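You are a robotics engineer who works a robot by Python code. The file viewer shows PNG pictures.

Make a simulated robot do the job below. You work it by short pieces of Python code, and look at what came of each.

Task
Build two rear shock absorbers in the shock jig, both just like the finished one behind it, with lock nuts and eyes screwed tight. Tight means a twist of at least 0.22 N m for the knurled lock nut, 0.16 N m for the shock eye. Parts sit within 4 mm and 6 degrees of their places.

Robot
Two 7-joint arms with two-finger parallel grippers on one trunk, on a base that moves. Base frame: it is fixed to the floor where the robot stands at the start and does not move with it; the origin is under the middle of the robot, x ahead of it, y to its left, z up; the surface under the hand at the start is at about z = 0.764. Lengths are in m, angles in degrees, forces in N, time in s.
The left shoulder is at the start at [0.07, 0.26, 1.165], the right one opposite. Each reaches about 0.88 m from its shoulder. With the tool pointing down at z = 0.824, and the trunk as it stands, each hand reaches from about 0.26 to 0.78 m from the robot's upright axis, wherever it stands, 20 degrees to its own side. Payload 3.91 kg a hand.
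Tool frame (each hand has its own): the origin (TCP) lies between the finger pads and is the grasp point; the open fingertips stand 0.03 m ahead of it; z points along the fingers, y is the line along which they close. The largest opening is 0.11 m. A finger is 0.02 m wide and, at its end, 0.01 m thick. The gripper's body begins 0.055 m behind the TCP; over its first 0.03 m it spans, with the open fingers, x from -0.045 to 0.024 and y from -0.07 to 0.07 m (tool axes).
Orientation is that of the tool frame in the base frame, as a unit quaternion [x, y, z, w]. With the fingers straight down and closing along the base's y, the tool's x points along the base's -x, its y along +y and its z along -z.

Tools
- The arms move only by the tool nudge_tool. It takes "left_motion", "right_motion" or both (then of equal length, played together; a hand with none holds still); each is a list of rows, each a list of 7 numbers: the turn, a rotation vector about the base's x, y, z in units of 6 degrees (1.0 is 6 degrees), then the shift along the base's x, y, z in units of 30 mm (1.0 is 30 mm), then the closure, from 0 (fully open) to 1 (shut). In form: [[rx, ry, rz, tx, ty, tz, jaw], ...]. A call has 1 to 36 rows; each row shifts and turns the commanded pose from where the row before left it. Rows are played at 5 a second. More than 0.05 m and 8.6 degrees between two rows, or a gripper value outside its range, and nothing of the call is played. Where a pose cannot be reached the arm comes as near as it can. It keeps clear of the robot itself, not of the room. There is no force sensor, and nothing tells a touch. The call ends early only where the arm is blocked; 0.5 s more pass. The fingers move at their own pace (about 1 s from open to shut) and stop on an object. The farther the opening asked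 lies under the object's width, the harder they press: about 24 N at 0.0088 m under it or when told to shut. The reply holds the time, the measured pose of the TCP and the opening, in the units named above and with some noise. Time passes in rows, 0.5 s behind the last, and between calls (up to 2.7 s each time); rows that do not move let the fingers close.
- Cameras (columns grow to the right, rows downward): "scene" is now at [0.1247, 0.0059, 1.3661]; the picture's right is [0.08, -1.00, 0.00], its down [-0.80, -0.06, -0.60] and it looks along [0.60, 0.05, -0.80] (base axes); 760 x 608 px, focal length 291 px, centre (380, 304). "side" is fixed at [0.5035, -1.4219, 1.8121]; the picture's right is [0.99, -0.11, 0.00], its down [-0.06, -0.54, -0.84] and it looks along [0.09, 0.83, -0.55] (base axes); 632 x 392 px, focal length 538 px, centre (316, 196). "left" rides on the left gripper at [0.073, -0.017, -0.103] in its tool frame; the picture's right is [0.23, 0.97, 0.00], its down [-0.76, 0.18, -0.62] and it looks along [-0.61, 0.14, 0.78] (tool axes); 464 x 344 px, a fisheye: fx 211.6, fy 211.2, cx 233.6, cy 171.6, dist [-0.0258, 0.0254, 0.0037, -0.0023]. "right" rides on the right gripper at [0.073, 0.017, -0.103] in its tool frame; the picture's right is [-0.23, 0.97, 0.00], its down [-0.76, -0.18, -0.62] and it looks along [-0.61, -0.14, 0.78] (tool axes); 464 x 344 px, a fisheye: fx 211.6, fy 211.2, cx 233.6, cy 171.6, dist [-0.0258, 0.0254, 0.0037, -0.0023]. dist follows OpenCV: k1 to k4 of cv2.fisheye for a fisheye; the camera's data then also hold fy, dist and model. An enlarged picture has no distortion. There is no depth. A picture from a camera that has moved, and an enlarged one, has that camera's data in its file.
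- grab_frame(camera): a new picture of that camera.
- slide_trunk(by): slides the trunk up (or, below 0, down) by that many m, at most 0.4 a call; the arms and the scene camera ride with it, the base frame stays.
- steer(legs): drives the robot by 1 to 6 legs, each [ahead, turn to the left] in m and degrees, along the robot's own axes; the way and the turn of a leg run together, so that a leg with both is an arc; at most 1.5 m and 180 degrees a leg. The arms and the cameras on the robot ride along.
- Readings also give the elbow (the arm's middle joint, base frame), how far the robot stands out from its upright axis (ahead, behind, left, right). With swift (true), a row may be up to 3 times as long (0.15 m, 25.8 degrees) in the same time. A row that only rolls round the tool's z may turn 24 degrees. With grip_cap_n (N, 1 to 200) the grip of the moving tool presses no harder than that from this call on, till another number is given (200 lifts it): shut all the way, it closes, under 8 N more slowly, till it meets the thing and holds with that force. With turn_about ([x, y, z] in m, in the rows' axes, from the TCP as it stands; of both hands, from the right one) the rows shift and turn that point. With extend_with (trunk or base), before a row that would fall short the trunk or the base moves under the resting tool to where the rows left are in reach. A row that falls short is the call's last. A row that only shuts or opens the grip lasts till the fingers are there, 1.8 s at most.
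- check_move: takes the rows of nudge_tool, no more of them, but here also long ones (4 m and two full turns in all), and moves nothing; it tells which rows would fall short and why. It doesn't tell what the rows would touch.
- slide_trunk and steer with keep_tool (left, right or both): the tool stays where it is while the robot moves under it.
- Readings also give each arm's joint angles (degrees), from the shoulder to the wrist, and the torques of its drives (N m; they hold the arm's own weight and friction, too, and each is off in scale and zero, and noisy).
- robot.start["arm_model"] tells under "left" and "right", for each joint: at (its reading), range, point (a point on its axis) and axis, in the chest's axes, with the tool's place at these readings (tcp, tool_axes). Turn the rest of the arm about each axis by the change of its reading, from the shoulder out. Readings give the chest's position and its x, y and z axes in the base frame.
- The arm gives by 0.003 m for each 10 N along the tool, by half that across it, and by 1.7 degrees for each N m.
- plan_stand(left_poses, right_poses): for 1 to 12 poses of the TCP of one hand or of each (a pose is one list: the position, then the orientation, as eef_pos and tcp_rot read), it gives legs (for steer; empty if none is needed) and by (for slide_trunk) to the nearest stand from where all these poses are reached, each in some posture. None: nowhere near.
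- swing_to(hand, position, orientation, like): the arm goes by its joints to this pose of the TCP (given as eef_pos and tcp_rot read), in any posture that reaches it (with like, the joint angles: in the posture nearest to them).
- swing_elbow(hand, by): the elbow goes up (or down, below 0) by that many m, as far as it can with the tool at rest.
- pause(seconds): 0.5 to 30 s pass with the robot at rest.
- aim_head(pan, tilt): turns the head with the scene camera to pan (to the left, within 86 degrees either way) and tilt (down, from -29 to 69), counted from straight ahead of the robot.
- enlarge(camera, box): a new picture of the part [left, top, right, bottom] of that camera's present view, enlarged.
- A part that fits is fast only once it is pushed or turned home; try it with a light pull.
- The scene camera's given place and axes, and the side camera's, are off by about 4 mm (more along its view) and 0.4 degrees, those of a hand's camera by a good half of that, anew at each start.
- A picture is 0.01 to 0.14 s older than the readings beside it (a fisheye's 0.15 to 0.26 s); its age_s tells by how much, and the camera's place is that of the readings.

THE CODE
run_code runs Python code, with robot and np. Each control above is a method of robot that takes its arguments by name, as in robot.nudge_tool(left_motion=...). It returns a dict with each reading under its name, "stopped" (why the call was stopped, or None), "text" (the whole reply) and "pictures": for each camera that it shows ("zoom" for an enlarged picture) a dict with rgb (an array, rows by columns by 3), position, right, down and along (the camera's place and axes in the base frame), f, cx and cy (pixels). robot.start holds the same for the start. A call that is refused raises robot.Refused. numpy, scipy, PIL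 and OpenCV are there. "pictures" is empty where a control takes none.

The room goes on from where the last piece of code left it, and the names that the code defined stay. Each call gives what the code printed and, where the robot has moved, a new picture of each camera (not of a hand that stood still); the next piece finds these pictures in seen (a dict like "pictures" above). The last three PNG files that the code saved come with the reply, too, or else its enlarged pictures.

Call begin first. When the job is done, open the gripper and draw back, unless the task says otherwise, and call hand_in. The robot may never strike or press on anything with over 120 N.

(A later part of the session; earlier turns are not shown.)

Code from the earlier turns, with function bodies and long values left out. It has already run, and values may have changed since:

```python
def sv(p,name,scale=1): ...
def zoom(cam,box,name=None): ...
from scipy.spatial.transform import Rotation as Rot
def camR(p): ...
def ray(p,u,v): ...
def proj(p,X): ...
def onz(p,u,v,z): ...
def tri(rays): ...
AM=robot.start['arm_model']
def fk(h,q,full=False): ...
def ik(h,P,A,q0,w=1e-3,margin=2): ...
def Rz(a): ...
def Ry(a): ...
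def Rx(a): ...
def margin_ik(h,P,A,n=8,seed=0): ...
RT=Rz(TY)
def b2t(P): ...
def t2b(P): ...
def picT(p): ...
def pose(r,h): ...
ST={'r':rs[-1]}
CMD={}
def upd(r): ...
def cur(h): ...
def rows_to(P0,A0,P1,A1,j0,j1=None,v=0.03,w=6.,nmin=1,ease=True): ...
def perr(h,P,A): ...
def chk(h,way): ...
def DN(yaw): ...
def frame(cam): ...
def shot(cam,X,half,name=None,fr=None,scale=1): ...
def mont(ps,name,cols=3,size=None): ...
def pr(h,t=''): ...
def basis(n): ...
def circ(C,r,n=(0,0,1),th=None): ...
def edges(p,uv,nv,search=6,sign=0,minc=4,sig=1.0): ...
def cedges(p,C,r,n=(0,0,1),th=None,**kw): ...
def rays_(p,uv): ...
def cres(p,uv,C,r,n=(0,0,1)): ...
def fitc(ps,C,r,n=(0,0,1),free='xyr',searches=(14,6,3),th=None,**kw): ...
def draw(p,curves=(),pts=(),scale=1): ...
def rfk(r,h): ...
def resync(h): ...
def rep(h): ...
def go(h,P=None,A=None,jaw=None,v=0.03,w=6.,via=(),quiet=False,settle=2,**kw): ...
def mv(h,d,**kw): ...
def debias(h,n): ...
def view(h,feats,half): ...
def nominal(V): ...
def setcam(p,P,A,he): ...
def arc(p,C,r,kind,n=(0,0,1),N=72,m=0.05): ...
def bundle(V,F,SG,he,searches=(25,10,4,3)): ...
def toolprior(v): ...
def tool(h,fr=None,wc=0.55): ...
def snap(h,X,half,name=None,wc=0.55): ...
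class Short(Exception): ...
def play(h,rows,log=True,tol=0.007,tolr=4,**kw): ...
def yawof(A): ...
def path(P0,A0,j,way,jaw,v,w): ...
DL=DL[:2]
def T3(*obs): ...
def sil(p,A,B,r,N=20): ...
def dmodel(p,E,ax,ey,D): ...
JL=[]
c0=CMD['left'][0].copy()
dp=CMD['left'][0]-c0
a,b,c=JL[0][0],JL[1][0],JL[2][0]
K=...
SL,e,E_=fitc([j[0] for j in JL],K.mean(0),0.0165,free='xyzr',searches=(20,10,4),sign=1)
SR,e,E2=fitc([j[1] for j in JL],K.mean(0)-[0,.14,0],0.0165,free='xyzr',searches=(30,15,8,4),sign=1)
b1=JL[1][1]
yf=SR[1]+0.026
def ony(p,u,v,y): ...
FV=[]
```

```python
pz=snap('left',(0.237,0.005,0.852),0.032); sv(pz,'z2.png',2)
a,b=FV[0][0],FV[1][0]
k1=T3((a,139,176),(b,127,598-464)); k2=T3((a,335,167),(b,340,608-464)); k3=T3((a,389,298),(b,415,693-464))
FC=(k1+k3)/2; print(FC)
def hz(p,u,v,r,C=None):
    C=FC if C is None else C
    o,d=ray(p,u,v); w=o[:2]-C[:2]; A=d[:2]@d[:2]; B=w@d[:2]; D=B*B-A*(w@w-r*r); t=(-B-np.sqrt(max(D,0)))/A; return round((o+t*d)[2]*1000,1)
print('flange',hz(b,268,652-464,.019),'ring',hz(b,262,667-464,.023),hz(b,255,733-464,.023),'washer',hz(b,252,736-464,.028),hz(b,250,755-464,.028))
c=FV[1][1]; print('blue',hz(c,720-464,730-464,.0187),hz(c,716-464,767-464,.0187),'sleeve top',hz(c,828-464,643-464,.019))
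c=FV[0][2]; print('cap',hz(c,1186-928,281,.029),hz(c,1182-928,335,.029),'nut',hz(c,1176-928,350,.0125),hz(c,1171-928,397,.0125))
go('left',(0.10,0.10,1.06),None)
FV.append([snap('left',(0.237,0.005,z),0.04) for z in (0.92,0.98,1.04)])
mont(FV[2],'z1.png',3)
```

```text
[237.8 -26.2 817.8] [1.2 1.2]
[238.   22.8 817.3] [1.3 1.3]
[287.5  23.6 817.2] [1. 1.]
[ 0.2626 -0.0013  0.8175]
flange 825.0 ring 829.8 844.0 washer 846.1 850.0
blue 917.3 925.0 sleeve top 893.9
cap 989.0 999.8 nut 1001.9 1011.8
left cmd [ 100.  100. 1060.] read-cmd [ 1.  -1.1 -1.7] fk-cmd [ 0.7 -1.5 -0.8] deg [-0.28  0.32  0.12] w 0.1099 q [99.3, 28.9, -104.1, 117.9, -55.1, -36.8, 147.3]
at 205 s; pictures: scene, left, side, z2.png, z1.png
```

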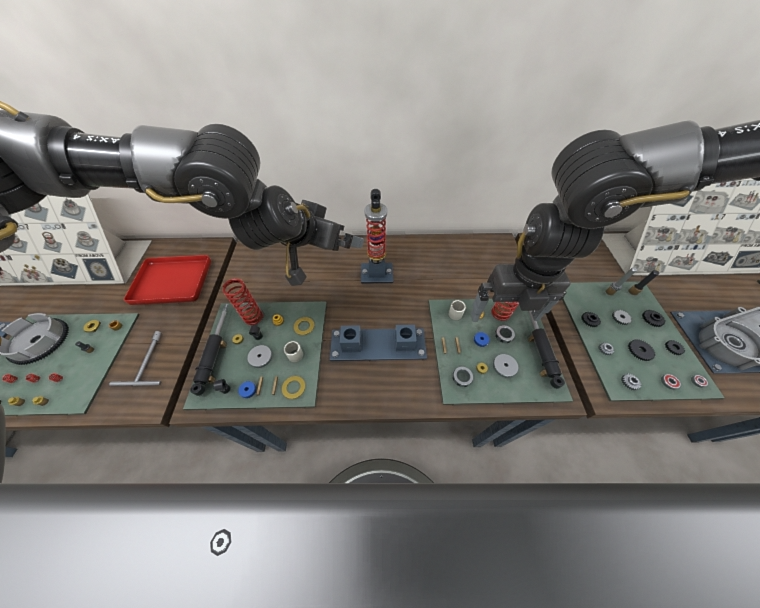

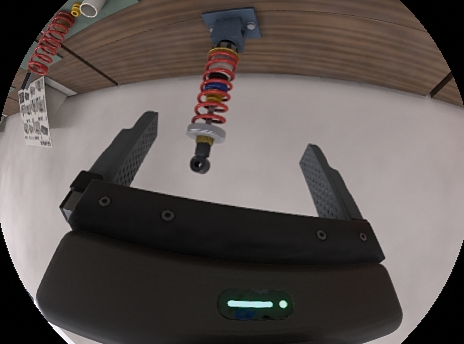

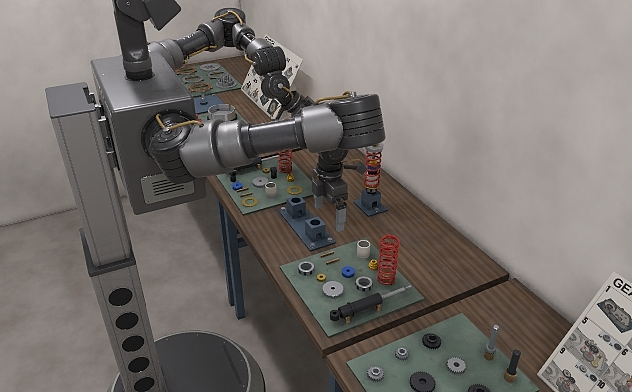

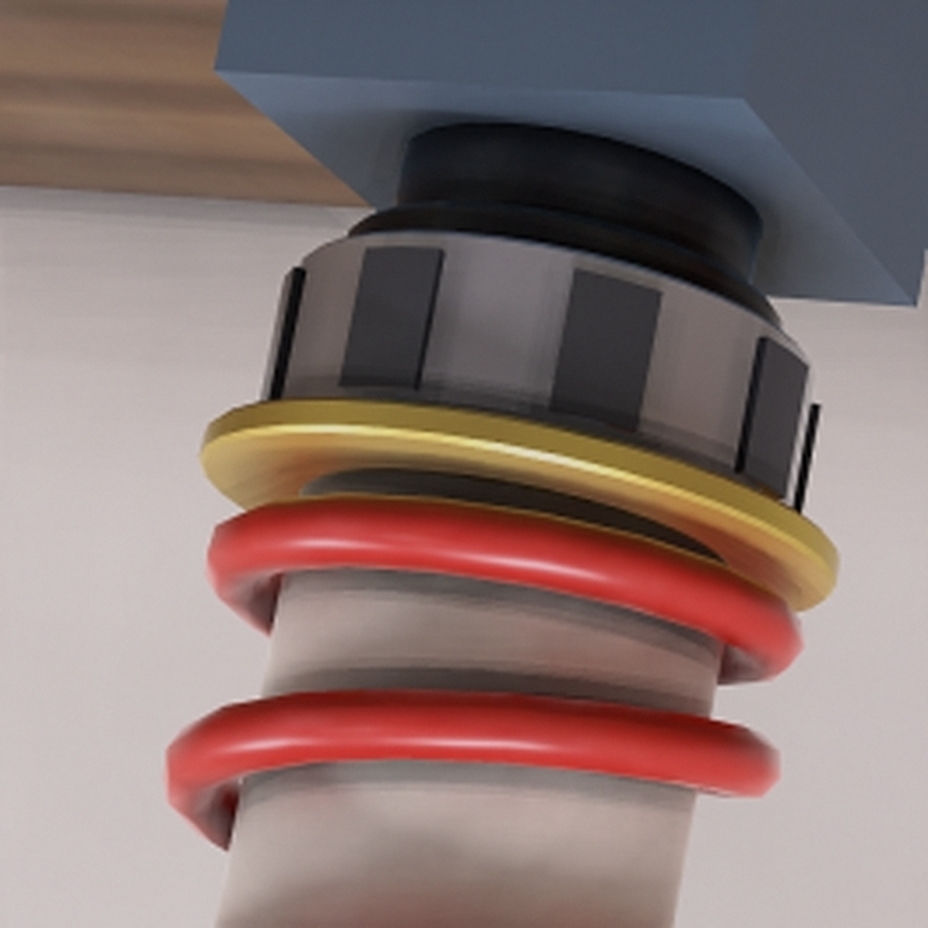

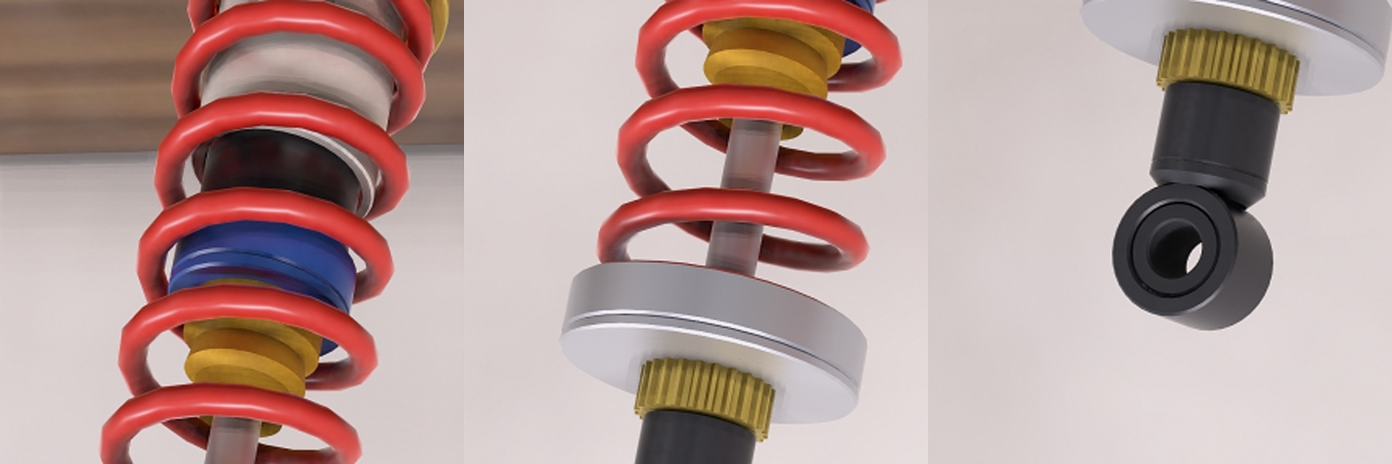

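```python
go('left',(-0.035,0.424,0.97),DN(0.5),via=[((0.02,0.14,1.06),DN(130)),((-0.04,0.30,1.02),DN(60))],w=8)
HZ=Ry(-90)@DN(0)
for tilt in (0,15,25):
    Ap=Ry(tilt)@DN(0); Ai=Ry(-90)@Ap
    print(tilt,chk('left',[((-0.035,0.424,0.802),Ap),((-0.035,0.424,0.95),Ap),((-0.07,0.36,1.0),Ap),((-0.03,0.074,1.0),Ai),((0,0.074,0.87),Ai)]))
```

```text
left cmd [-35. 424. 970.] read-cmd [-0.1  0.  -0.4] fk-cmd [ 0.   0.2 -0.3] deg [0.13 0.09 0.06] w 0.1099 q [111.4, 59.4, -128.7, 114.1, -67.6, 1.7, -37.1]
0 left hand would fall short: row 10, 11, 12, 13, 14, 15, 16, 17 (row 10: joint 3, 4 at its end (1 is at the shoulder); short by 0.018 m and 6.0 degrees; another posture of the arm reaches the last pose; with extend_with the robot looks for a place from which the rows are in reach)
15 left hand would fall short: row 11, 12, 13, 14, 15, 16, 17 (row 11: joint 3, 4 at its end (1 is at the shoulder); short by 0.009 m and 3.0 degrees; another posture of the arm reaches the last pose; with extend_with the robot looks for a place from which the rows are in reach)
25 left hand would fall short: row 13, 14, 15, 16, 17 (row 13: the arm would meet the robot's body; short by 0.015 m and 5.0 degrees; another posture of the arm reaches the last pose; with extend_with the robot looks for a place from which the rows are in reach)
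at 211 s; pictures: scene, left, side
```

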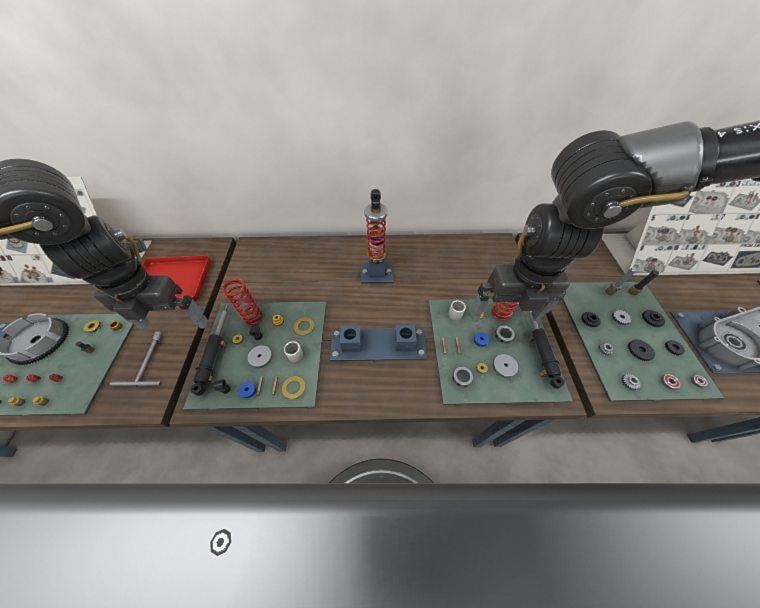

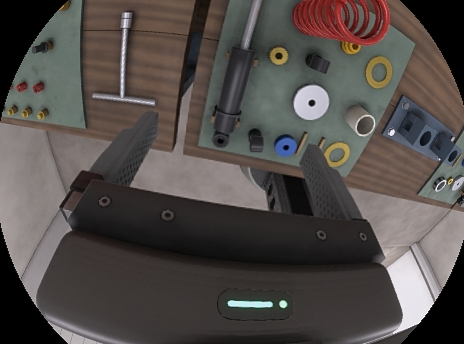

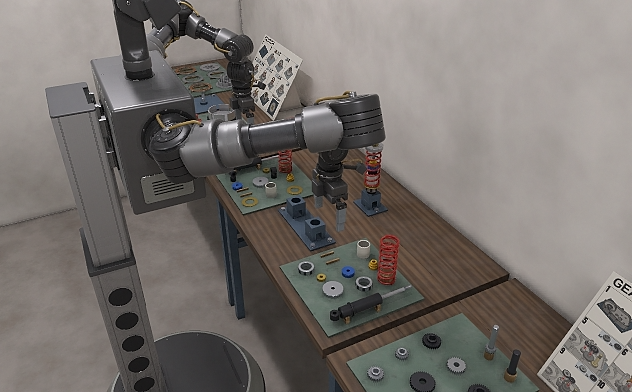

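```python
AX={h:np.array(AM[h]['axis'])/np.linalg.norm(AM[h]['axis'],axis=1)[:,None] for h in AM}; PT={h:np.array(AM[h]['point']) for h in AM}
def rod_(a,t):
    K=np.array([[0,-a[2],a[1]],[a[2],0,-a[0]],[-a[1],a[0],0]]); return np.eye(3)+np.sin(t)*K+(1-np.cos(t))*K@K
def fkj(h,q):
    R=np.eye(3);t=np.zeros(3);ps=[];axs=[]
    for i in range(7):
        a=AX[h][i];p=PT[h][i]; ps.append(R@p+t); axs.append(R@a); Ri=rod_(a,np.radians(q[i]-AM[h]['at'][i])); t=t+R@(p-Ri@p); R=R@Ri
    P=R@np.array(AM[h]['tcp'])+t; A=R@np.array(AM[h]['tool_axes']).T; ps=np.array(ps);axs=np.array(axs)
    return P,A,np.r_[np.cross(axs,P-ps).T,axs.T],ps
def ikn(h,P,A,q,it=40,push=0.0):
    q=np.array(q,float); rg=np.array(AM[h]['range'],float); mid=rg.mean(1); half=(rg[:,1]-rg[:,0])/2
    for i in range(it):
        p,a,J,_=fkj(h,q); D=A@a.T; e=np.r_[P-p,Rot.from_matrix(D).as_rotvec()]
        if np.linalg.norm(e)<1e-5 and push==0: break
        Jp=J.T@np.linalg.inv(J@J.T+1e-5*np.eye(6)); dq=Jp@e
        if push: dq=dq-push*(np.eye(7)-Jp@J)@(((q-mid)/half)**5)
        m=np.abs(dq).max(); q=q+np.degrees(dq*min(1,0.3/m))
    p,a,J,ps=fkj(h,q); err=np.linalg.norm(np.r_[P-p,Rot.from_matrix(A@a.T).as_rotvec()])
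    return q,err,np.min(half-abs(q-mid)),ps
def t2c(P,A,dx=0,dz=0):
    r=ST['r']; C=np.array(r['chest axes']).T
    return C.T@(t2b(P)-np.array(r['chest position']))-[dx,0,dz], C.T@RT@A
def selfmotion(h,P,A,q0,step=3,N=140):
    q,err,m,ps=ikn(h,P,A,q0); out=[]; pn=None
    if err>1e-3: return out
    for i in range(N):
        J=fkj(h,q)[2]; n=np.linalg.svd(J)[2][-1]
        if pn is not None and n@pn<0: n=-n
        pn=n; q,err,m,ps=ikn(h,P,A,q+step*n); qq=(q+180)%360-180
        rg=np.array(AM[h]['range'],float); out.append((np.min(np.minimum(qq-rg[:,0],rg[:,1]-qq)),qq,ps[3]))
    return out
for dx in (0,-0.08):
  for tilt in (0,20):
    P,A=t2c((0,0.074,0.87),Ry(-90+tilt)@DN(0),dx); print('dx',dx,'tilt',tilt)
    o=selfmotion('left',P,A,[80,29,-112,106,-26,-70,-60],step=12,N=70)
    for m,q,el in o[::2]:
        if m>3: print('   ',round(m),q.round(0),el.round(2))
```

```text
dx 0 tilt 0
dx 0 tilt 20
    9 [  71.    8. -133.  111.  -15. -106.  -33.] [ 0.42  0.29 -0.14]
    8 [  66.   11. -122.  111.  -34. -107.  -25.] [ 0.41  0.31 -0.17]
    6 [  59.   13. -111.  109.  -52. -109.  -18.] [ 0.39  0.32 -0.2 ]
    4 [  52.   14.  -99.  108.  -70. -111.  -11.] [ 0.36  0.32 -0.24]
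    9 [  72.    7. -135.  111.  -12. -106.  -34.] [ 0.42  0.29 -0.14]
    8 [  67.   11. -124.  111.  -31. -107.  -26.] [ 0.41  0.31 -0.17]
    7 [  60.   13. -112.  110.  -50. -108.  -19.] [ 0.39  0.32 -0.2 ]
    4 [  53.   14. -101.  108.  -68. -111.  -12.] [ 0.36  0.32 -0.23]
dx -0.08 tilt 0
    4 [  73.   -2. -143.   90.  -27. -108.  -10.] [ 0.42  0.23 -0.14]
    6 [  69.   -0. -135.   88.  -46. -109.    2.] [ 0.42  0.24 -0.16]
    7 [  71.   -1. -140.   89.  -35. -108.   -5.] [ 0.42  0.23 -0.14]
    5 [  67.    1. -132.   87.  -54. -110.    6.] [ 0.41  0.24 -0.16]
dx -0.08 tilt 20
    11 [  77.    8. -136.  101.   -4.  -91.  -39.] [ 0.43  0.29 -0.11]
    17 [  75.    8. -130.  100.  -24.  -92.  -26.] [ 0.43  0.29 -0.12]
    22 [  73.    8. -125.   99.  -42.  -92.  -13.] [ 0.43  0.29 -0.13]
    22 [  71.    7. -120.   97.  -61.  -93.    1.] [ 0.42  0.28 -0.14]
    5 [  68.    5. -116.   93.  -79.  -94.   15.] [ 0.42  0.27 -0.16]
    3 [  78.    6. -144.  100.   21.  -92.  -57.] [ 0.43  0.28 -0.11]
    9 [  77.    7. -138.  101.    2.  -91.  -44.] [ 0.43  0.29 -0.11]
    15 [  76.    8. -132.  101.  -17.  -92.  -31.] [ 0.43  0.29 -0.11]
    21 [  74.    8. -126.   99.  -36.  -92.  -17.] [ 0.43  0.29 -0.12]
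    23 [  71.    7. -121.   97.  -55.  -92.   -4.] [ 0.42  0.28 -0.14]
    11 [  69.    6. -117.   95.  -73.  -93.   11.] [ 0.42  0.27 -0.15]
at 211 s; pictures: none, as the robot has not moved
```

```python
for tilt in (25,30,35):
    Ap=Ry(tilt)@DN(0); Ai=Ry(-90)@Ap
    for nm,mid in (('a',[((0.0,0.25,1.02),DN(0)),((0.02,0.10,1.0),Ry(-30)@DN(0))]),('b',[((0.0,0.25,1.02),DN(0)),((0.0,0.074,1.0),DN(0))])):
        print(tilt,nm,chk('left',[((-0.035,0.424,0.802),Ap),((-0.035,0.424,0.97),Ap)]+mid+[((0.0,0.074,0.96),Ai),((0,0.074,0.87),Ai)]))
    P,A=t2c((0,0.074,0.87),Ai); o=selfmotion('left',P,A,[70,8,-125,105,-30,-90,-20],step=6,N=70); b=max(o,key=lambda x:x[0]); print(round(b[0]),b[1].round(0),b[2])
```

```text
25 a left hand would fall short: row 16, 17, 18 (row 16: joint 2, 5 at its end (1 is at the shoulder); short by 0.019 m and 12.0 degrees; another posture of the arm reaches the last pose; with extend_with the robot looks for a place from which the rows are in reach)
25 b left hand would fall short: row 18, 19, 20 (row 18: joint 2, 5 at its end (1 is at the shoulder); short by 0.009 m and 14.0 degrees; another posture of the arm reaches the last pose; with extend_with the robot looks for a place from which the rows are in reach)
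12 [  62.   15. -113.  112.  -39. -103.  -29.] [ 0.3931  0.3309 -0.1859]
30 a left hand would fall short: row 15, 16, 17 (row 15: joint 2, 5 at its end (1 is at the shoulder); short by 0.014 m and 8.0 degrees; another posture of the arm reaches the last pose; with extend_with the robot looks for a place from which the rows are in reach)
30 b left hand would fall short: row 17, 18, 19 (row 17: joint 2, 5 at its end (1 is at the shoulder); short by 0.006 m and 9.0 degrees; another posture of the arm reaches the last pose; with extend_with the robot looks for a place from which the rows are in reach)
16 [  58.   18. -105.  113.  -40.  -99.  -36.] [ 0.3794  0.3494 -0.2006]
35 a left hand would fall short: row 15, 16, 17 (row 15: joint 2, 5 at its end (1 is at the shoulder); short by 0.006 m and 3.0 degrees; another posture of the arm reaches the last pose; with extend_with the robot looks for a place from which the rows are in reach)
35 b left hand would fall short: row 17, 18, 19 (row 17: joint 2, 5 at its end (1 is at the shoulder); short by 0.003 m and 4.0 degrees; another posture of the arm reaches the last pose; with extend_with the robot looks for a place from which the rows are in reach)
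19 [ 53.  21. -95. 115. -39. -96. -46.] [ 0.3585  0.366  -0.2226]
at 211 s; pictures: scene, side
```

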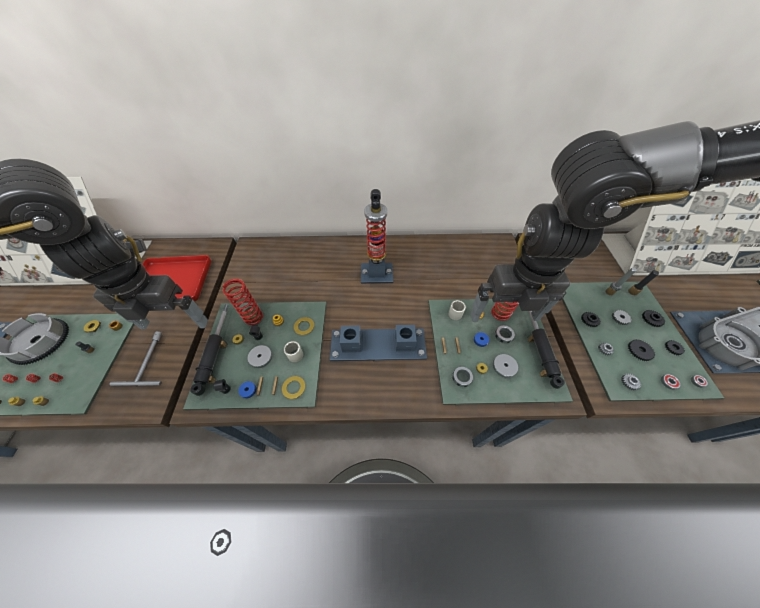

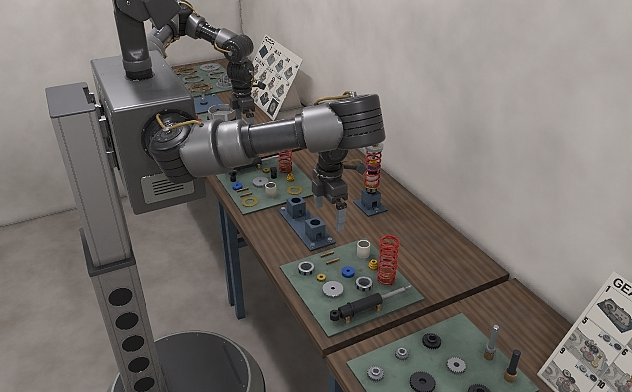

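```python
tilt=30; Ap=Ry(tilt)@DN(0); Ai=Ry(-90)@Ap
for X in (0.0,0.08):
  for Y in (0.074,0.16,0.26):
    for Z in (0.96,1.04):
      for yw in (0,-30):
        t=chk('left',[((-0.035,0.424,0.802),Ap),((-0.035,0.424,0.97),Ap),((X,Y,Z),DN(0)),((X,Y,Z),Rz(yw)@Ai),((0.0,0.074,0.96),Ai),((0,0.074,0.87),Ai)])
        print(X,Y,Z,yw,t[:20] if 'every' in t else t[t.find('(row'):][:100])
```

```text
0.0 0.074 0.96 0 (row 16: joint 2, 5 at its end (1 is at the shoulder); short by 0.002 m and 9.0 degrees; another pos
0.0 0.074 0.96 -30 (row 17: the arm can't take that pose from this posture; short by 0.0 m and 5.0 degrees; another pos
0.0 0.074 1.04 0 (row 16: joint 2, 5 at its end (1 is at the shoulder); short by 0.0 m and 7.0 degrees; another postu
0.0 0.074 1.04 -30 (row 18: the arm can't take that pose from this posture; short by 0.036 m and 14.0 degrees; another 
0.0 0.16 0.96 0 (row 15: joint 3, 5 at its end (1 is at the shoulder); short by 0.0 m and 12.0 degrees; another post
0.0 0.16 0.96 -30 (row 17: the arm can't take that pose from this posture; short by 0.017 m and 6.0 degrees; another p
0.0 0.16 1.04 0 (row 15: joint 3, 4, 5 at its end (1 is at the shoulder); short by 0.001 m and 8.0 degrees; another 
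0.0 0.16 1.04 -30 every row is in reac
0.0 0.26 0.96 0 (row 13: joint 3, 5 at its end (1 is at the shoulder); short by 0.001 m and 10.0 degrees; another po
0.0 0.26 0.96 -30 (row 16: joint 7 at its end (1 is at the shoulder); short by 0.005 m and 1.0 degrees; another postur
0.0 0.26 1.04 0 (row 14: joint 3, 4 at its end (1 is at the shoulder); short by 0.002 m and 15.0 degrees; another po
0.0 0.26 1.04 -30 (row 18: the arm can't take that pose from this posture; short by 0.038 m and 6.0 degrees; another p
0.08 0.074 0.96 0 (row 18: joint 3, 5 at its end (1 is at the shoulder); short by 0.017 m and 0.0 degrees; another pos
0.08 0.074 0.96 -30 every row is in reac
0.08 0.074 1.04 0 (row 18: joint 2, 3, 5 at its end (1 is at the shoulder); short by 0.007 m and 0.0 degrees; another 
0.08 0.074 1.04 -30 (row 20: joint 3, 5 at its end (1 is at the shoulder); short by 0.048 m and 13.0 degrees; another po
0.08 0.16 0.96 0 (row 16: joint 3, 5 at its end (1 is at the shoulder); short by 0.05 m and 0.0 degrees; another post
0.08 0.16 0.96 -30 (row 17: the arm can't take that pose from this posture; short by 0.005 m and 1.0 degrees; another p
0.08 0.16 1.04 0 (row 16: joint 3, 5 at its end (1 is at the shoulder); short by 0.013 m and 0.0 degrees; another pos
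0.08 0.16 1.04 -30 (row 18: the arm can't take that pose from this posture; short by 0.034 m and 7.0 degrees; another p
0.08 0.26 0.96 0 every row is in reac
0.08 0.26 0.96 -30 (row 18: joint 5, 7 at its end (1 is at the shoulder); short by 0.032 m and 5.0 degrees; another pos
0.08 0.26 1.04 0 (row 15: joint 3, 5 at its end (1 is at the shoulder); short by 0.008 m and 0.0 degrees; another pos
0.08 0.26 1.04 -30 (row 18: the arm can't take that pose from this posture; short by 0.05 m and 7.0 degrees; another po
at 211 s; pictures: scene, side
```

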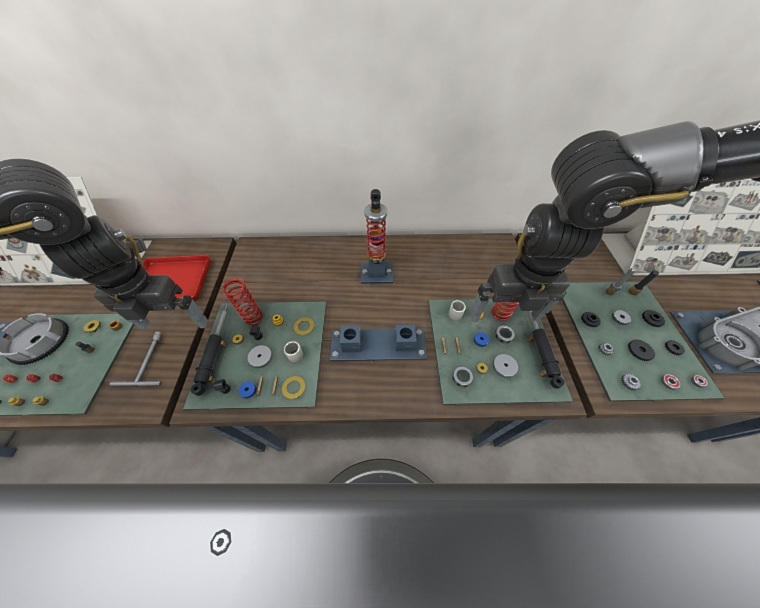

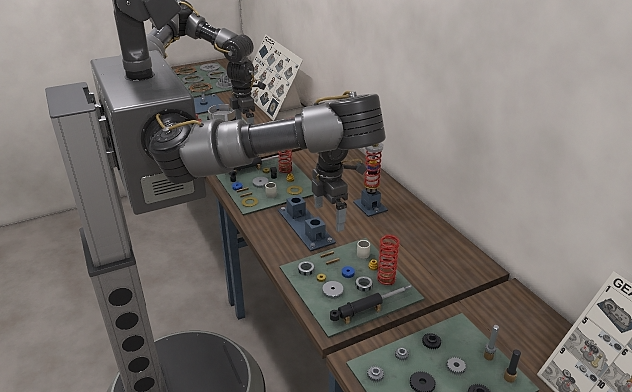

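```python
def Q(h): return np.array(ST['r'][h+'_joint angles'])
def margin(h,q):
    rg=np.array(AM[h]['range'],float); return np.minimum(q-rg[:,0],rg[:,1]-q)
def bestposture(h,P=None,A=None):
    P,A=t2c(*(CMD[h] if P is None else (P,A))); q0=ikn(h,P,A,Q(h))[0]; best=(margin(h,q0).min(),q0,fkj(h,q0)[3][3])
    for st in (3,-3):
        for m,q,el in selfmotion(h,P,A,q0,step=st,N=40):
            if m<-1: break
            if m>best[0]: best=(m,q,el)
    return best
def tune(h,thr=0.008):
    m,q,el=bestposture(h); dz=el[2]-fkj(h,Q(h))[3][3][2]
    print('margin now',margin(h,Q(h)).min().round(0),'best',round(m),q.round(0),'dz',round(dz,3))
    if abs(dz)>thr:
        r=upd(robot.swing_elbow(hand=h,by=float(dz))); rep(h)
go('left',(0.0,0.074,0.98),DN(0),via=[((0.0,0.25,1.02),DN(0))],jaw=0.5)
for t in (15,30,45,60):
    go('left',None,Ry(-t)@DN(0)); tune('left')
print(chk('left',[((0,0.074,0.87),None)]))
```

```text
left cmd [  0.  74. 980.] read-cmd [-2.3 -1.  -0.5] fk-cmd [-2.2 -1.4 -1. ] deg [ 0.23 -0.04  0.32] w 0.0548 q [102.3, 9.4, -113.0, 104.7, -66.9, 6.5, 5.4]
left cmd [  0.  74. 980.] read-cmd [-1.1 -1.4 -0.8] fk-cmd [-1.2 -0.5 -0. ] deg [ 0.12 -0.1   0.05] w 0.0548 q [104.2, 7.5, -115.7, 114.9, -67.0, -11.3, 16.3]
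margin now 17.0 best 24 [ 109.    5. -123.  115.  -59.  -10.   17.] dz 0.027
left cmd [  0.  74. 980.] read-cmd [-1.4 -1.8 -0.7] fk-cmd [-0.8 -1.4  0.5] deg [ 0.15  0.01 -0.06] w 0.0548 q [107.8, 5.4, -121.2, 115.2, -60.9, -10.1, 17.4]
left cmd [  0.  74. 980.] read-cmd [-0.9 -2.3 -0.4] fk-cmd [ 0.5  0.1 -1. ] deg [0.21 0.02 0.05] w 0.0548 q [107.8, -0.6, -124.7, 122.6, -67.0, -28.0, 32.0]
margin now 17.0 best 19 [ 110.   -2. -128.  123.  -63.  -28.   33.] dz 0.014
left cmd [  0.  74. 980.] read-cmd [ 0.3 -0.6 -1.3] fk-cmd [-1.4 -1.2 -0.6] deg [0.21 0.02 0.05] w 0.0548 q [110.2, -2.1, -127.4, 123.0, -63.4, -27.3, 32.6]
left cmd [  0.  74. 980.] read-cmd [ 0.4 -0.6 -1.3] fk-cmd [-0.5  0.5  1.3] deg [-0.19  0.31  0.35] w 0.0548 q [109.1, -15.3, -136.0, 127.2, -74.8, -42.0, 58.1]
margin now 8.0 best 8 [ 109.  -15. -136.  127.  -75.  -42.   58.] dz -0.002
SHORT left None (array([0.8985, 1.1708, 0.1   ]), array([-0.1611,  8.3044,  0.164 ]))
time_s: 221.7
left_eef_pos: [0.5939, 0.0645, 0.9801]
left_tcp_rot: [0.885, 0.166, 0.429, -0.079]
left_grip_width: 0.0548
left_joint angles: [107.3, -23.6, -141.9, 127.7, -83.2, -45.3, 74.1]
left_joint torques: [17.29, 2.8, 2.3, -1.54, -2.27, -0.13, -0.16]
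left_elbow: [0.5171, 0.0476, 1.3442]
left hand out of reach, approached as far as the arm can: row 3 (row 3: joint 2, 5 at its end (1 is at the shoulder); short by 0.001 m and 5.0 degrees)
right_eef_pos: [0.6631, -0.2567, 1.0004]
right_tcp_rot: [0.983, 0.184, 0.001, 0.0]
right_grip_width: 0.1102
right_joint angles: [108.7, 35.0, -118.3, 124.9, -67.2, 2.8, -4.5]
right_joint torques: [23.78, -1.21, 7.63, 1.15, 0.16, -0.14, -0.17]
right_elbow: [0.6864, -0.4716, 1.3579]
left joints allow a turn about the tool's z of: [240.0, -90.0]
trunk travel left (down, up): [-0.775, 0.165]
robot x, y, heading: [0.1705, -0.1792, 20.1]
stands out: [0.536, 0.284, 0.335, 0.531]
chest position: [0.1711, -0.1753, 1.2643]
chest axes: [[0.9397, 0.3421, -0.0003], [-0.3421, 0.9397, -0.0003], [0.0002, 0.0004, 1.0]]
head pan, tilt: [0.1, 55.0]
Traceback (most recent call last):
  File "code31", line 19, in <module>
    go('left',None,Ry(-t)@DN(0)); tune('left')
    ~~^^^^^^^^^^^^^^^^^^^^^^^^^^
  File "code13", line 31, in go
    r=play(h,rows,**kw)
  File "code21", line 15, in play
    print('SHORT',h,r['stopped'],e); print(r['text']); resync(h); raise Short()
                                                                  ^^^^^^^^^^^^^
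Short
at 222 s; pictures: scene, left, side
```

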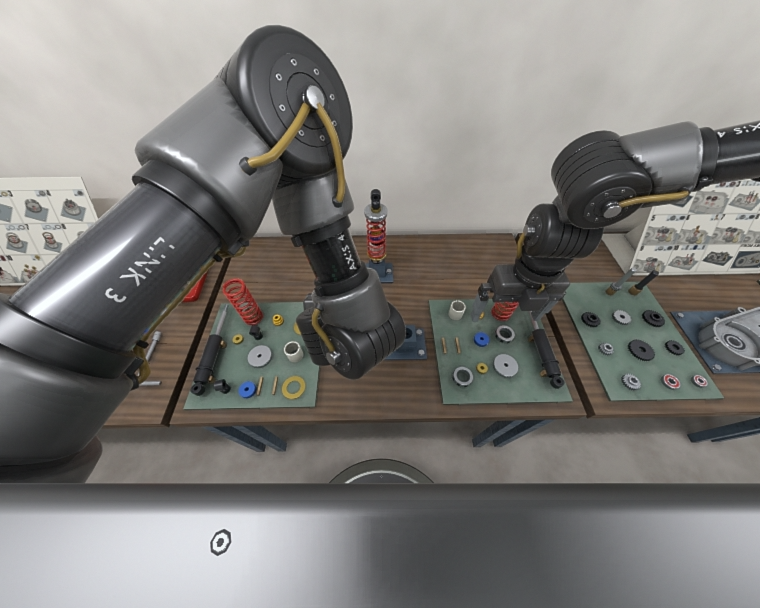

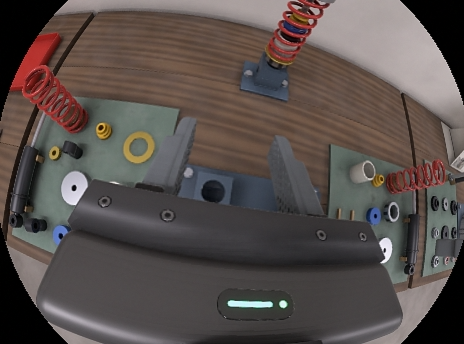

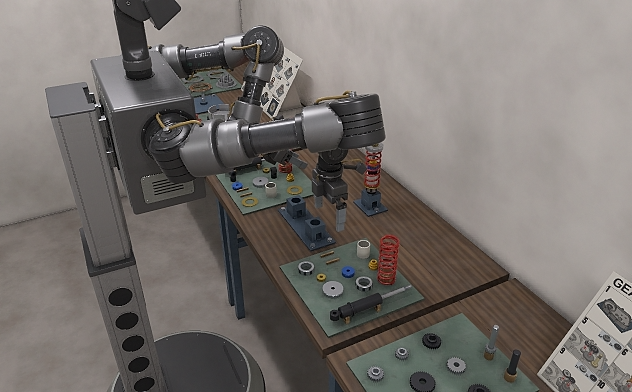

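```python
go('left',(0.0,0.074,0.98),DN(0))
for yw in (-40,-55,-70):
    print(yw,chk('left',[((0.0,0.074,0.98),Rz(yw)@DN(0)),((0.0,0.074,0.98),Rz(yw)@Ai),((0.0,0.074,0.96),Ai),((0,0.074,0.87),Ai)]))
    q=Q('left'); P0,A0=CMD['left']; ms=[]
    for P1,A1 in [((0.0,0.074,0.98),Rz(yw)@DN(0)),((0.0,0.074,0.98),Rz(yw)@Ai),((0.0,0.074,0.96),Ai),((0,0.074,0.87),Ai)]:
        rv=Rot.from_matrix(A1@A0.T).as_rotvec()
        for s in np.linspace(.1,1,10):
            q,err,m,ps=ikn('left',*t2c(P0+s*(np.array(P1)-P0),Rot.from_rotvec(rv*s).as_matrix()@A0),q,it=15,push=0.1); ms.append(round(m))
        P0,A0=np.array(P1),A1; print('   ',q.round(0))
    print(ms)
```

```text
left cmd [ -0.  74. 980.] read-cmd [-0.2 -2.   0.4] fk-cmd [-0.3 -2.1  0.1] deg [ 0.13  0.09 -0.02] w 0.0548 q [107.8, 6.8, -121.8, 105.3, -57.2, 9.8, 7.2]
-40 left hand would fall short: row 9, 10, 11, 12 (row 9: the arm can't take that pose from this posture; short by 0.006 m and 12.0 degrees; another posture of the arm reaches the last pose; with extend_with the robot looks for a place from which the rows are in reach)
    [ 103.    9. -114.  105.  -66.    7.  -35.]
    [  49.   42.  -78.  131.  -14.  -55. -106.]
    [   3.  -16.  -43.  125.   81.  -45. -240.]
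    [   9.    5.  -63.  111.   79.  -47. -201.]
[21, 19, 19, 18, 18, 18, 18, 18, 18, 18, 20, 21, 22, 23, 19, 17, 15, 14, 13, 13, 13, 12, 12, -12, -48, -62, -67, -69, -69, -68, -64, -60, -56, -52, -48, -44, -40, -36, -33, -29]
-55 left hand would fall short: row 11, 12, 13, 14 (row 11: joint 5, 7 at its end (1 is at the shoulder); short by 0.003 m and 10.0 degrees; another posture of the arm reaches the last pose; with extend_with the robot looks for a place from which the rows are in reach)
    [ 103.    9. -114.  105.  -66.    7.  -50.]
    [  54.   46.  -79.  127.  -21.  -34. -106.]
    [   3.  -16.  -43.  125.   81.  -45. -240.]
    [   9.    5.  -63.  111.   79.  -47. -201.]
[21, 19, 19, 19, 18, 18, 18, 18, 18, 18, 20, 22, 24, 24, 22, 20, 18, 17, 17, 17, 16, 14, 13, 13, 13, -30, -58, -66, -68, -68, -64, -60, -56, -52, -48, -44, -40, -36, -33, -29]
-70 left hand would fall short: row 13, 14, 15, 16 (row 13: joint 5, 7 at its end (1 is at the shoulder); short by 0.002 m and 10.0 degrees; another posture of the arm reaches the last pose; with extend_with the robot looks for a place from which the rows are in reach)
    [ 103.    9. -114.  105.  -65.    7.  -65.]
    [  58.   47.  -79.  120.  -26.  -14. -111.]
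    [   3.  -16.  -43.  125.   81.  -45. -240.]
    [   9.    5.  -63.  111.   79.  -47. -201.]
[21, 19, 19, 19, 19, 19, 19, 19, 19, 19, 21, 23, 25, 28, 26, 24, 23, 23, 23, 24, 21, 18, 16, 14, 13, 13, -36, -62, -68, -68, -64, -60, -56, -52, -48, -44, -40, -36, -33, -29]
at 224 s; pictures: scene, left, side
```

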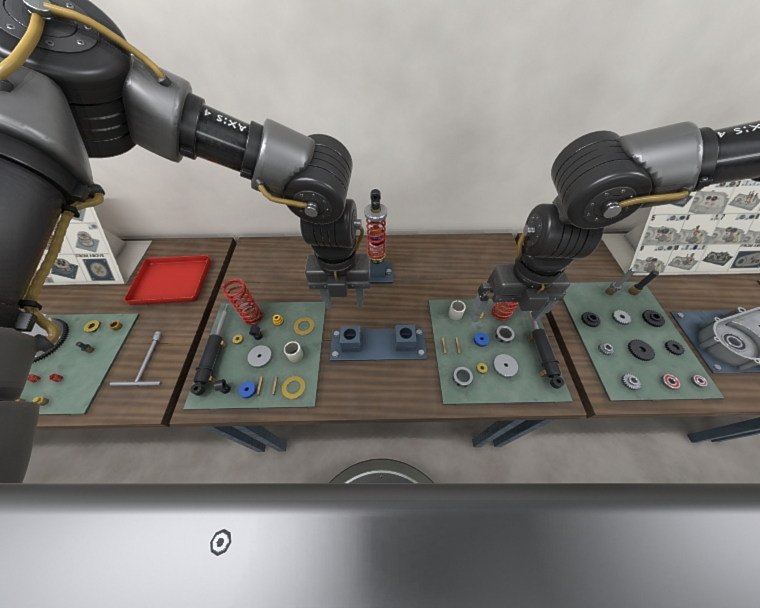

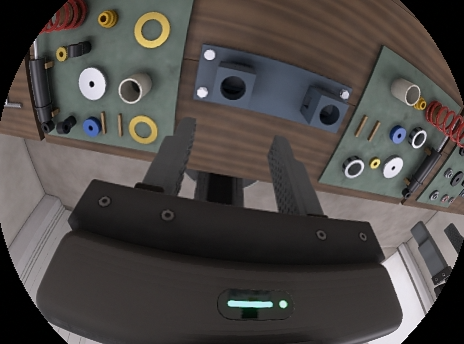

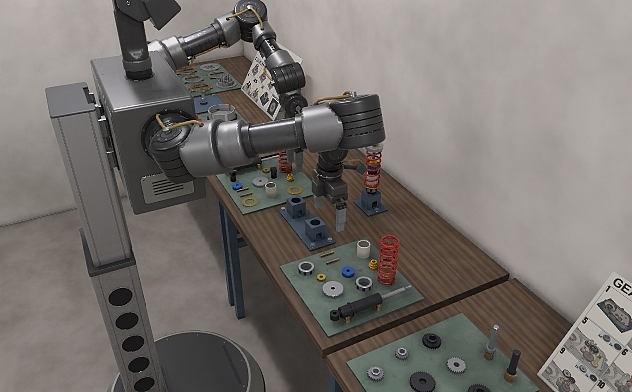

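```python
for dx in (0,-0.06,-0.12):
  for dz in (0.1,0,-0.1):
    out=[]
    for z in (0.95,0.87):
        P,A=t2c((0,0.074,z),Ai,dx,dz); o=selfmotion('left',P,A,[65,15,-110,115,-40,-90,-30],step=8,N=90)
        o=[x for x in o if abs(x[1][6])<120]
        if not o: out.append('none'); continue
        b=max(o,key=lambda x:x[0]); ok=np.array([x[1] for x in o if x[0]>3])
        out.append('m%d %s j5 range %s'%(round(b[0]),b[1].round(0).astype(int).tolist(),(int(ok[:,4].min()),int(ok[:,4].max())) if len(ok) else None))
    print(dx,dz,' | '.join(out))
```

```text
0 0.1 m18 [69, 13, -128, 111, -5, -97, -47] j5 range (-80, 27) | m21 [61, 3, -126, 93, -62, -90, 8] j5 range (-78, -43)
0 0 m11 [67, 21, -110, 125, -2, -104, -69] j5 range (-76, 42) | m17 [69, 15, -126, 115, -3, -98, -52] j5 range (-76, 29)
0 -0.1 m3 [17, -15, -14, 135, -80, -112, -100] j5 range (-80, -73) | m9 [66, 22, -107, 128, 0, -106, -74] j5 range (-77, 45)
-0.06 0.1 m29 [68, 12, -114, 101, -52, -86, -14] j5 range (-78, 69) | m26 [48, 13, -121, 84, 58, -70, -114] j5 range (-52, 59)
-0.06 0 m21 [65, 23, -103, 117, 2, -94, -79] j5 range (-79, 71) | m27 [66, 15, -108, 105, -46, -88, -26] j5 range (-76, -46)
-0.06 -0.1 m12 [55, 22, -75, 126, 1, -103, -104] j5 range (-77, 79) | m19 [64, 24, -98, 119, 2, -96, -84] j5 range (-78, 76)
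-0.12 0.1 m41 [54, 18, -106, 91, 39, -73, -112] j5 range (-51, 42) | m37 [47, 14, -106, 76, 37, -62, -107] j5 range (-27, 41)
-0.12 0 m31 [63, 20, -85, 105, -48, -84, -46] j5 range (-80, 36) | m40 [54, 19, -105, 95, 41, -75, -115] j5 range (-56, 41)
-0.12 -0.1 m21 [52, 21, -68, 115, 3, -94, -113] j5 range (-79, 15) | m29 [58, 20, -75, 107, -49, -86, -55] j5 range (-79, -48)
at 224 s; pictures: none, as the robot has not moved
```

```python
go('left',(0.0,0.25,1.02),DN(0))
def rebase(r,p0):
    upd(r)
    for h in ('left','right'): resync(h)
r=robot.steer(legs=[[-0.07,0]]); rebase(r,None); print(r['robot x, y, heading'],r['chest position'],b2t(r['chest position']))
r=robot.slide_trunk(by=0.04); rebase(r,None); print(r['chest position'],cur('left')[0],cur('right')[0])
def scan(h,sg):
  for X in (0.0,0.06):
    for Y in (0.074,0.16):
      for Z in (0.96,1.02):
        for yw in (0,-15,-30):
            t=chk(h,[((-0.035,sg*0.424,0.97),Ap),((-0.035,sg*0.424,0.802),Ap),((-0.035,sg*0.424,0.97),Ap),((X,sg*Y,Z),DN(0)),((X,sg*Y,Z),Rz(sg*yw)@Ai),((0.0,sg*0.074,0.95),Ai),((0,sg*0.074,0.87),Ai)])
            print(X,Y,Z,yw,t[:20] if 'every' in t else t[t.find('(row'):][:70])
scan('left',1)
```

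```text
left cmd [  -0.  250. 1020.] read-cmd [-0.9 -1.2 -1.1] fk-cmd [-0.2 -1.5 -0.8] deg [ 0.11 -0.02 -0.02] w 0.0548 q [115.6, 32.6, -126.7, 116.8, -61.0, 9.5, -9.4]
[0.1017, -0.1971, 20.0] [0.1082, -0.1985, 1.2644] [-0.5468  0.0037  1.2644]
[0.1074, -0.1997, 1.3067] [-0.0684  0.25    1.0573] [-0.1162 -0.2469  1.0373]
0.0 0.074 0.96 0 (row 7: joint 3 at its end (1 is at the shoulder); short by 0.037 m an
0.0 0.074 0.96 -15 (row 7: joint 3 at its end (1 is at the shoulder); short by 0.037 m an
0.0 0.074 0.96 -30 (row 7: joint 3 at its end (1 is at the shoulder); short by 0.037 m an
0.0 0.074 1.02 0 (row 7: joint 3 at its end (1 is at the shoulder); short by 0.037 m an
0.0 0.074 1.02 -15 (row 7: joint 3 at its end (1 is at the shoulder); short by 0.037 m an
0.0 0.074 1.02 -30 (row 7: joint 3 at its end (1 is at the shoulder); short by 0.037 m an
0.0 0.16 0.96 0 (row 7: joint 3 at its end (1 is at the shoulder); short by 0.037 m an
0.0 0.16 0.96 -15 (row 7: joint 3 at its end (1 is at the shoulder); short by 0.037 m an
0.0 0.16 0.96 -30 (row 7: joint 3 at its end (1 is at the shoulder); short by 0.037 m an
0.0 0.16 1.02 0 (row 7: joint 3 at its end (1 is at the shoulder); short by 0.037 m an
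0.0 0.16 1.02 -15 (row 7: joint 3 at its end (1 is at the shoulder); short by 0.037 m an
0.0 0.16 1.02 -30 (row 7: joint 3 at its end (1 is at the shoulder); short by 0.037 m an
0.06 0.074 0.96 0 (row 7: joint 3 at its end (1 is at the shoulder); short by 0.037 m an
0.06 0.074 0.96 -15 (row 7: joint 3 at its end (1 is at the shoulder); short by 0.037 m an
0.06 0.074 0.96 -30 (row 7: joint 3 at its end (1 is at the shoulder); short by 0.037 m an
0.06 0.074 1.02 0 (row 7: joint 3 at its end (1 is at the shoulder); short by 0.037 m an
0.06 0.074 1.02 -15 (row 7: joint 3 at its end (1 is at the shoulder); short by 0.037 m an
0.06 0.074 1.02 -30 (row 7: joint 3 at its end (1 is at the shoulder); short by 0.037 m an
0.06 0.16 0.96 0 (row 7: joint 3 at its end (1 is at the shoulder); short by 0.037 m an
0.06 0.16 0.96 -15 (row 7: joint 3 at its end (1 is at the shoulder); short by 0.037 m an
0.06 0.16 0.96 -30 (row 7: joint 3 at its end (1 is at the shoulder); short by 0.037 m an
0.06 0.16 1.02 0 (row 7: joint 3 at its end (1 is at the shoulder); short by 0.037 m an
0.06 0.16 1.02 -15 (row 7: joint 3 at its end (1 is at the shoulder); short by 0.037 m an
0.06 0.16 1.02 -30 (row 7: joint 3 at its end (1 is at the shoulder); short by 0.037 m an
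at 229 s; pictures: scene, right, left, side
```

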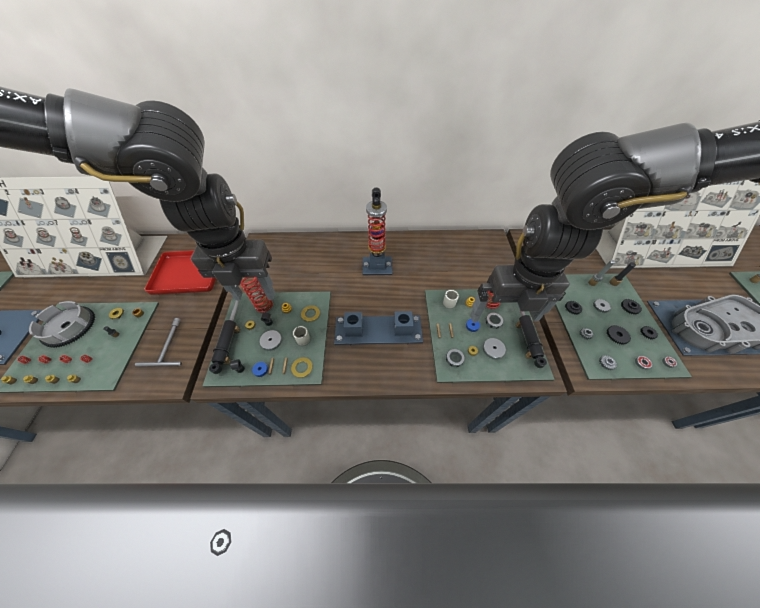

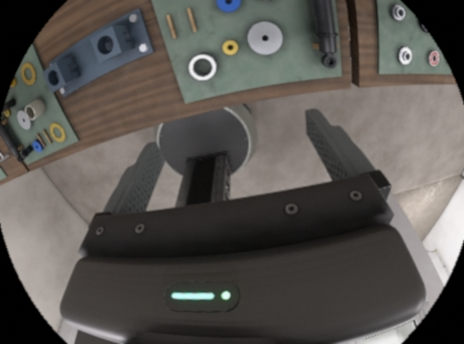

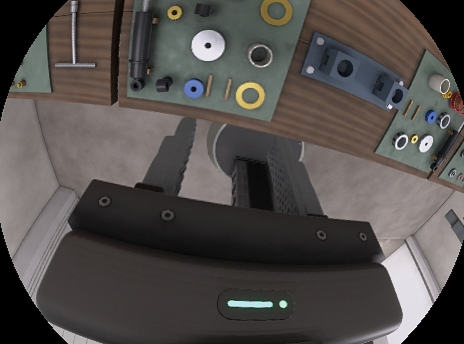

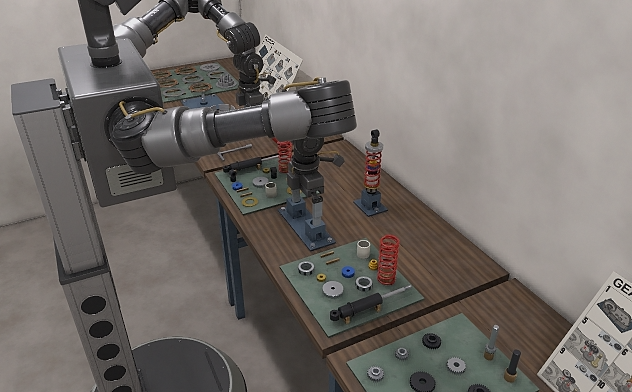

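```python
NB={'left':1,'right':1}
def resync(h): CMD[h]=cur(h); NB[h]=1
def learn(h):
    NB[h]=min(NB[h]+1,14); P,A=CMD[h]; p,a=cur(h)
    CMD[h]=(P+(p-P)/NB[h],Rot.from_rotvec(Rot.from_matrix(a@A.T).as_rotvec()/NB[h]).as_matrix()@A)
_go=go
def go(h,P=None,A=None,free=True,**kw):
    r=_go(h,P,A,**kw)
    if free: learn(h)
    return r
def mv(h,d,**kw): return go(h,CMD[h][0]+np.array(d)/1000.,free=False,**kw)
def trunk(to,keep=None):
    by=to-ST['r']['chest position'][2]
    r=robot.slide_trunk(by=float(by),**({'keep_tool':keep} if keep else {})); rebase(r,None); print('chest',b2t(r['chest position']),r['stopped'],cur('left')[0],cur('right')[0]); return r
trunk(1.20,'both')
print(chk('left',[((-0.035,0.424,0.97),Ap),((-0.035,0.424,0.802),Ap),((-0.035,0.424,0.97),Ap),((0,0.1,1.0),DN(0))]))
P,A=t2c((-0.035,0.424,0.802),Ap); print(max(selfmotion('left',P,A,[90,50,-115,80,-60,40,-40],step=6,N=60),key=lambda x:x[0]))
```

```text
chest [-0.5487  0.0041  1.1976] None [-0.0689  0.2511  1.0592] [-0.1174 -0.2469  1.0398]
left hand would fall short: row 4, 10 (row 4: joint 3, 5 at its end (1 is at the shoulder); short by 0.003 m and 1.0 degrees; another posture of the arm reaches the last pose; with extend_with the robot looks for a place from which the rows are in reach)
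(np.float64(13.696159556990892), array([ 86.7069,   5.8188, 131.9317,  52.9734,  70.3038,  47.1984,  33.917 ]), array([ 0.442 ,  0.3215, -0.042 ]))
at 231 s; pictures: scene, side
```

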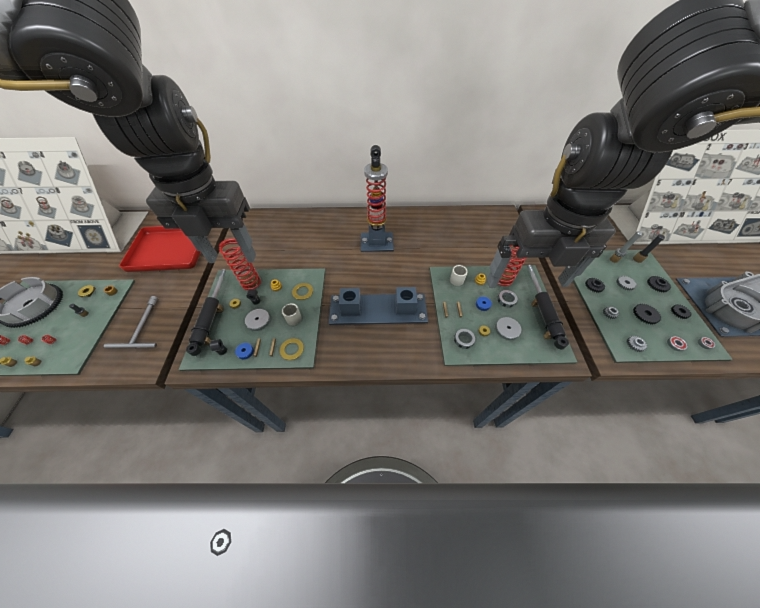

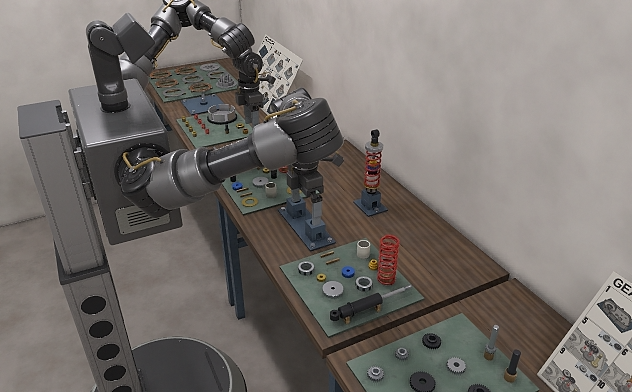

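```python
def bm(h,P,A,q0,dx=0,dz=0,cond=lambda q:True,step=8,N=80):
    o=[x for x in selfmotion(h,*t2c(P,A,dx,dz),q0,step=step,N=N) if cond(x[1])]
    if not o: return 'none'
    b=max(o,key=lambda x:x[0]); return 'm%d %s'%(round(b[0]),b[1].round(0).astype(int).tolist())
for tilt in (0,15,30):
    A_=Ry(tilt)@DN(0)
    for dx in (0,0.07):
        print('pick',tilt,dx,[bm('left',(-0.035,0.424,0.802),A_,[90,50,-115,80,-60,20,-40],dx,dz,lambda q:q[2]<0) for dz in (0,0.07)])
    for dx in (0,-0.08):
        print('ins',tilt,dx,[bm('left',(0,0.074,0.90),Ry(-90)@A_,[65,15,-110,115,-40,-90,-30],dx,dz,lambda q:q[2]<0 and abs(q[6])<140) for dz in (0.07,0.15)])
```

```text
pick 0 0 ['m22 [89, 51, -118, 90, -62, -1, -50]', 'm18 [85, 45, -129, 83, -48, 1, -49]']
pick 0 0.07 ['m23 [91, 59, -121, 106, -61, -8, -44]', 'm28 [77, 56, -115, 97, -56, -11, -50]']
ins 0 0 ['m4 [75, 0, -142, 97, -24, -111, -15]', 'm7 [62, -5, -139, 76, -54, -108, 13]']
ins 0 -0.08 ['m10 [73, -7, -137, 74, -73, -96, 30]', 'm19 [29, 3, -81, 54, 65, -18, -139]']
pick 15 0 ['m16 [93, 39, -131, 75, -64, 21, -53]', 'm15 [84, 35, -132, 66, -58, 21, -54]']
pick 15 0.07 ['m18 [94, 49, -129, 94, -65, 11, -46]', 'm16 [85, 45, -131, 85, -57, 10, -48]']
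ins 15 0 ['m16 [76, 8, -129, 104, -27, -99, -24]', 'm16 [66, -2, -131, 84, -68, -95, 19]']
ins 15 -0.08 ['m16 [66, 10, -131, 85, 66, -76, -114]', 'm26 [36, 10, -89, 70, 58, -42, -138]']
pick 30 0 ['m4 [88, 24, -143, 51, -74, 45, -68]', 'm-2 [74, 16, -149, 29, -72, 55, -75]']
pick 30 0.07 ['m12 [92, 38, -134, 78, -72, 29, -54]', 'm11 [82, 33, -136, 67, -66, 30, -56]']
ins 30 0 ['m27 [68, 19, -115, 109, 2, -88, -68]', 'm22 [54, 14, -123, 92, 62, -77, -118]']
ins 30 -0.08 ['m42 [50, 19, -90, 93, 35, -72, -123]', 'm39 [52, 16, -102, 81, 28, -65, -103]']
at 231 s; pictures: none, as the robot has not moved
```

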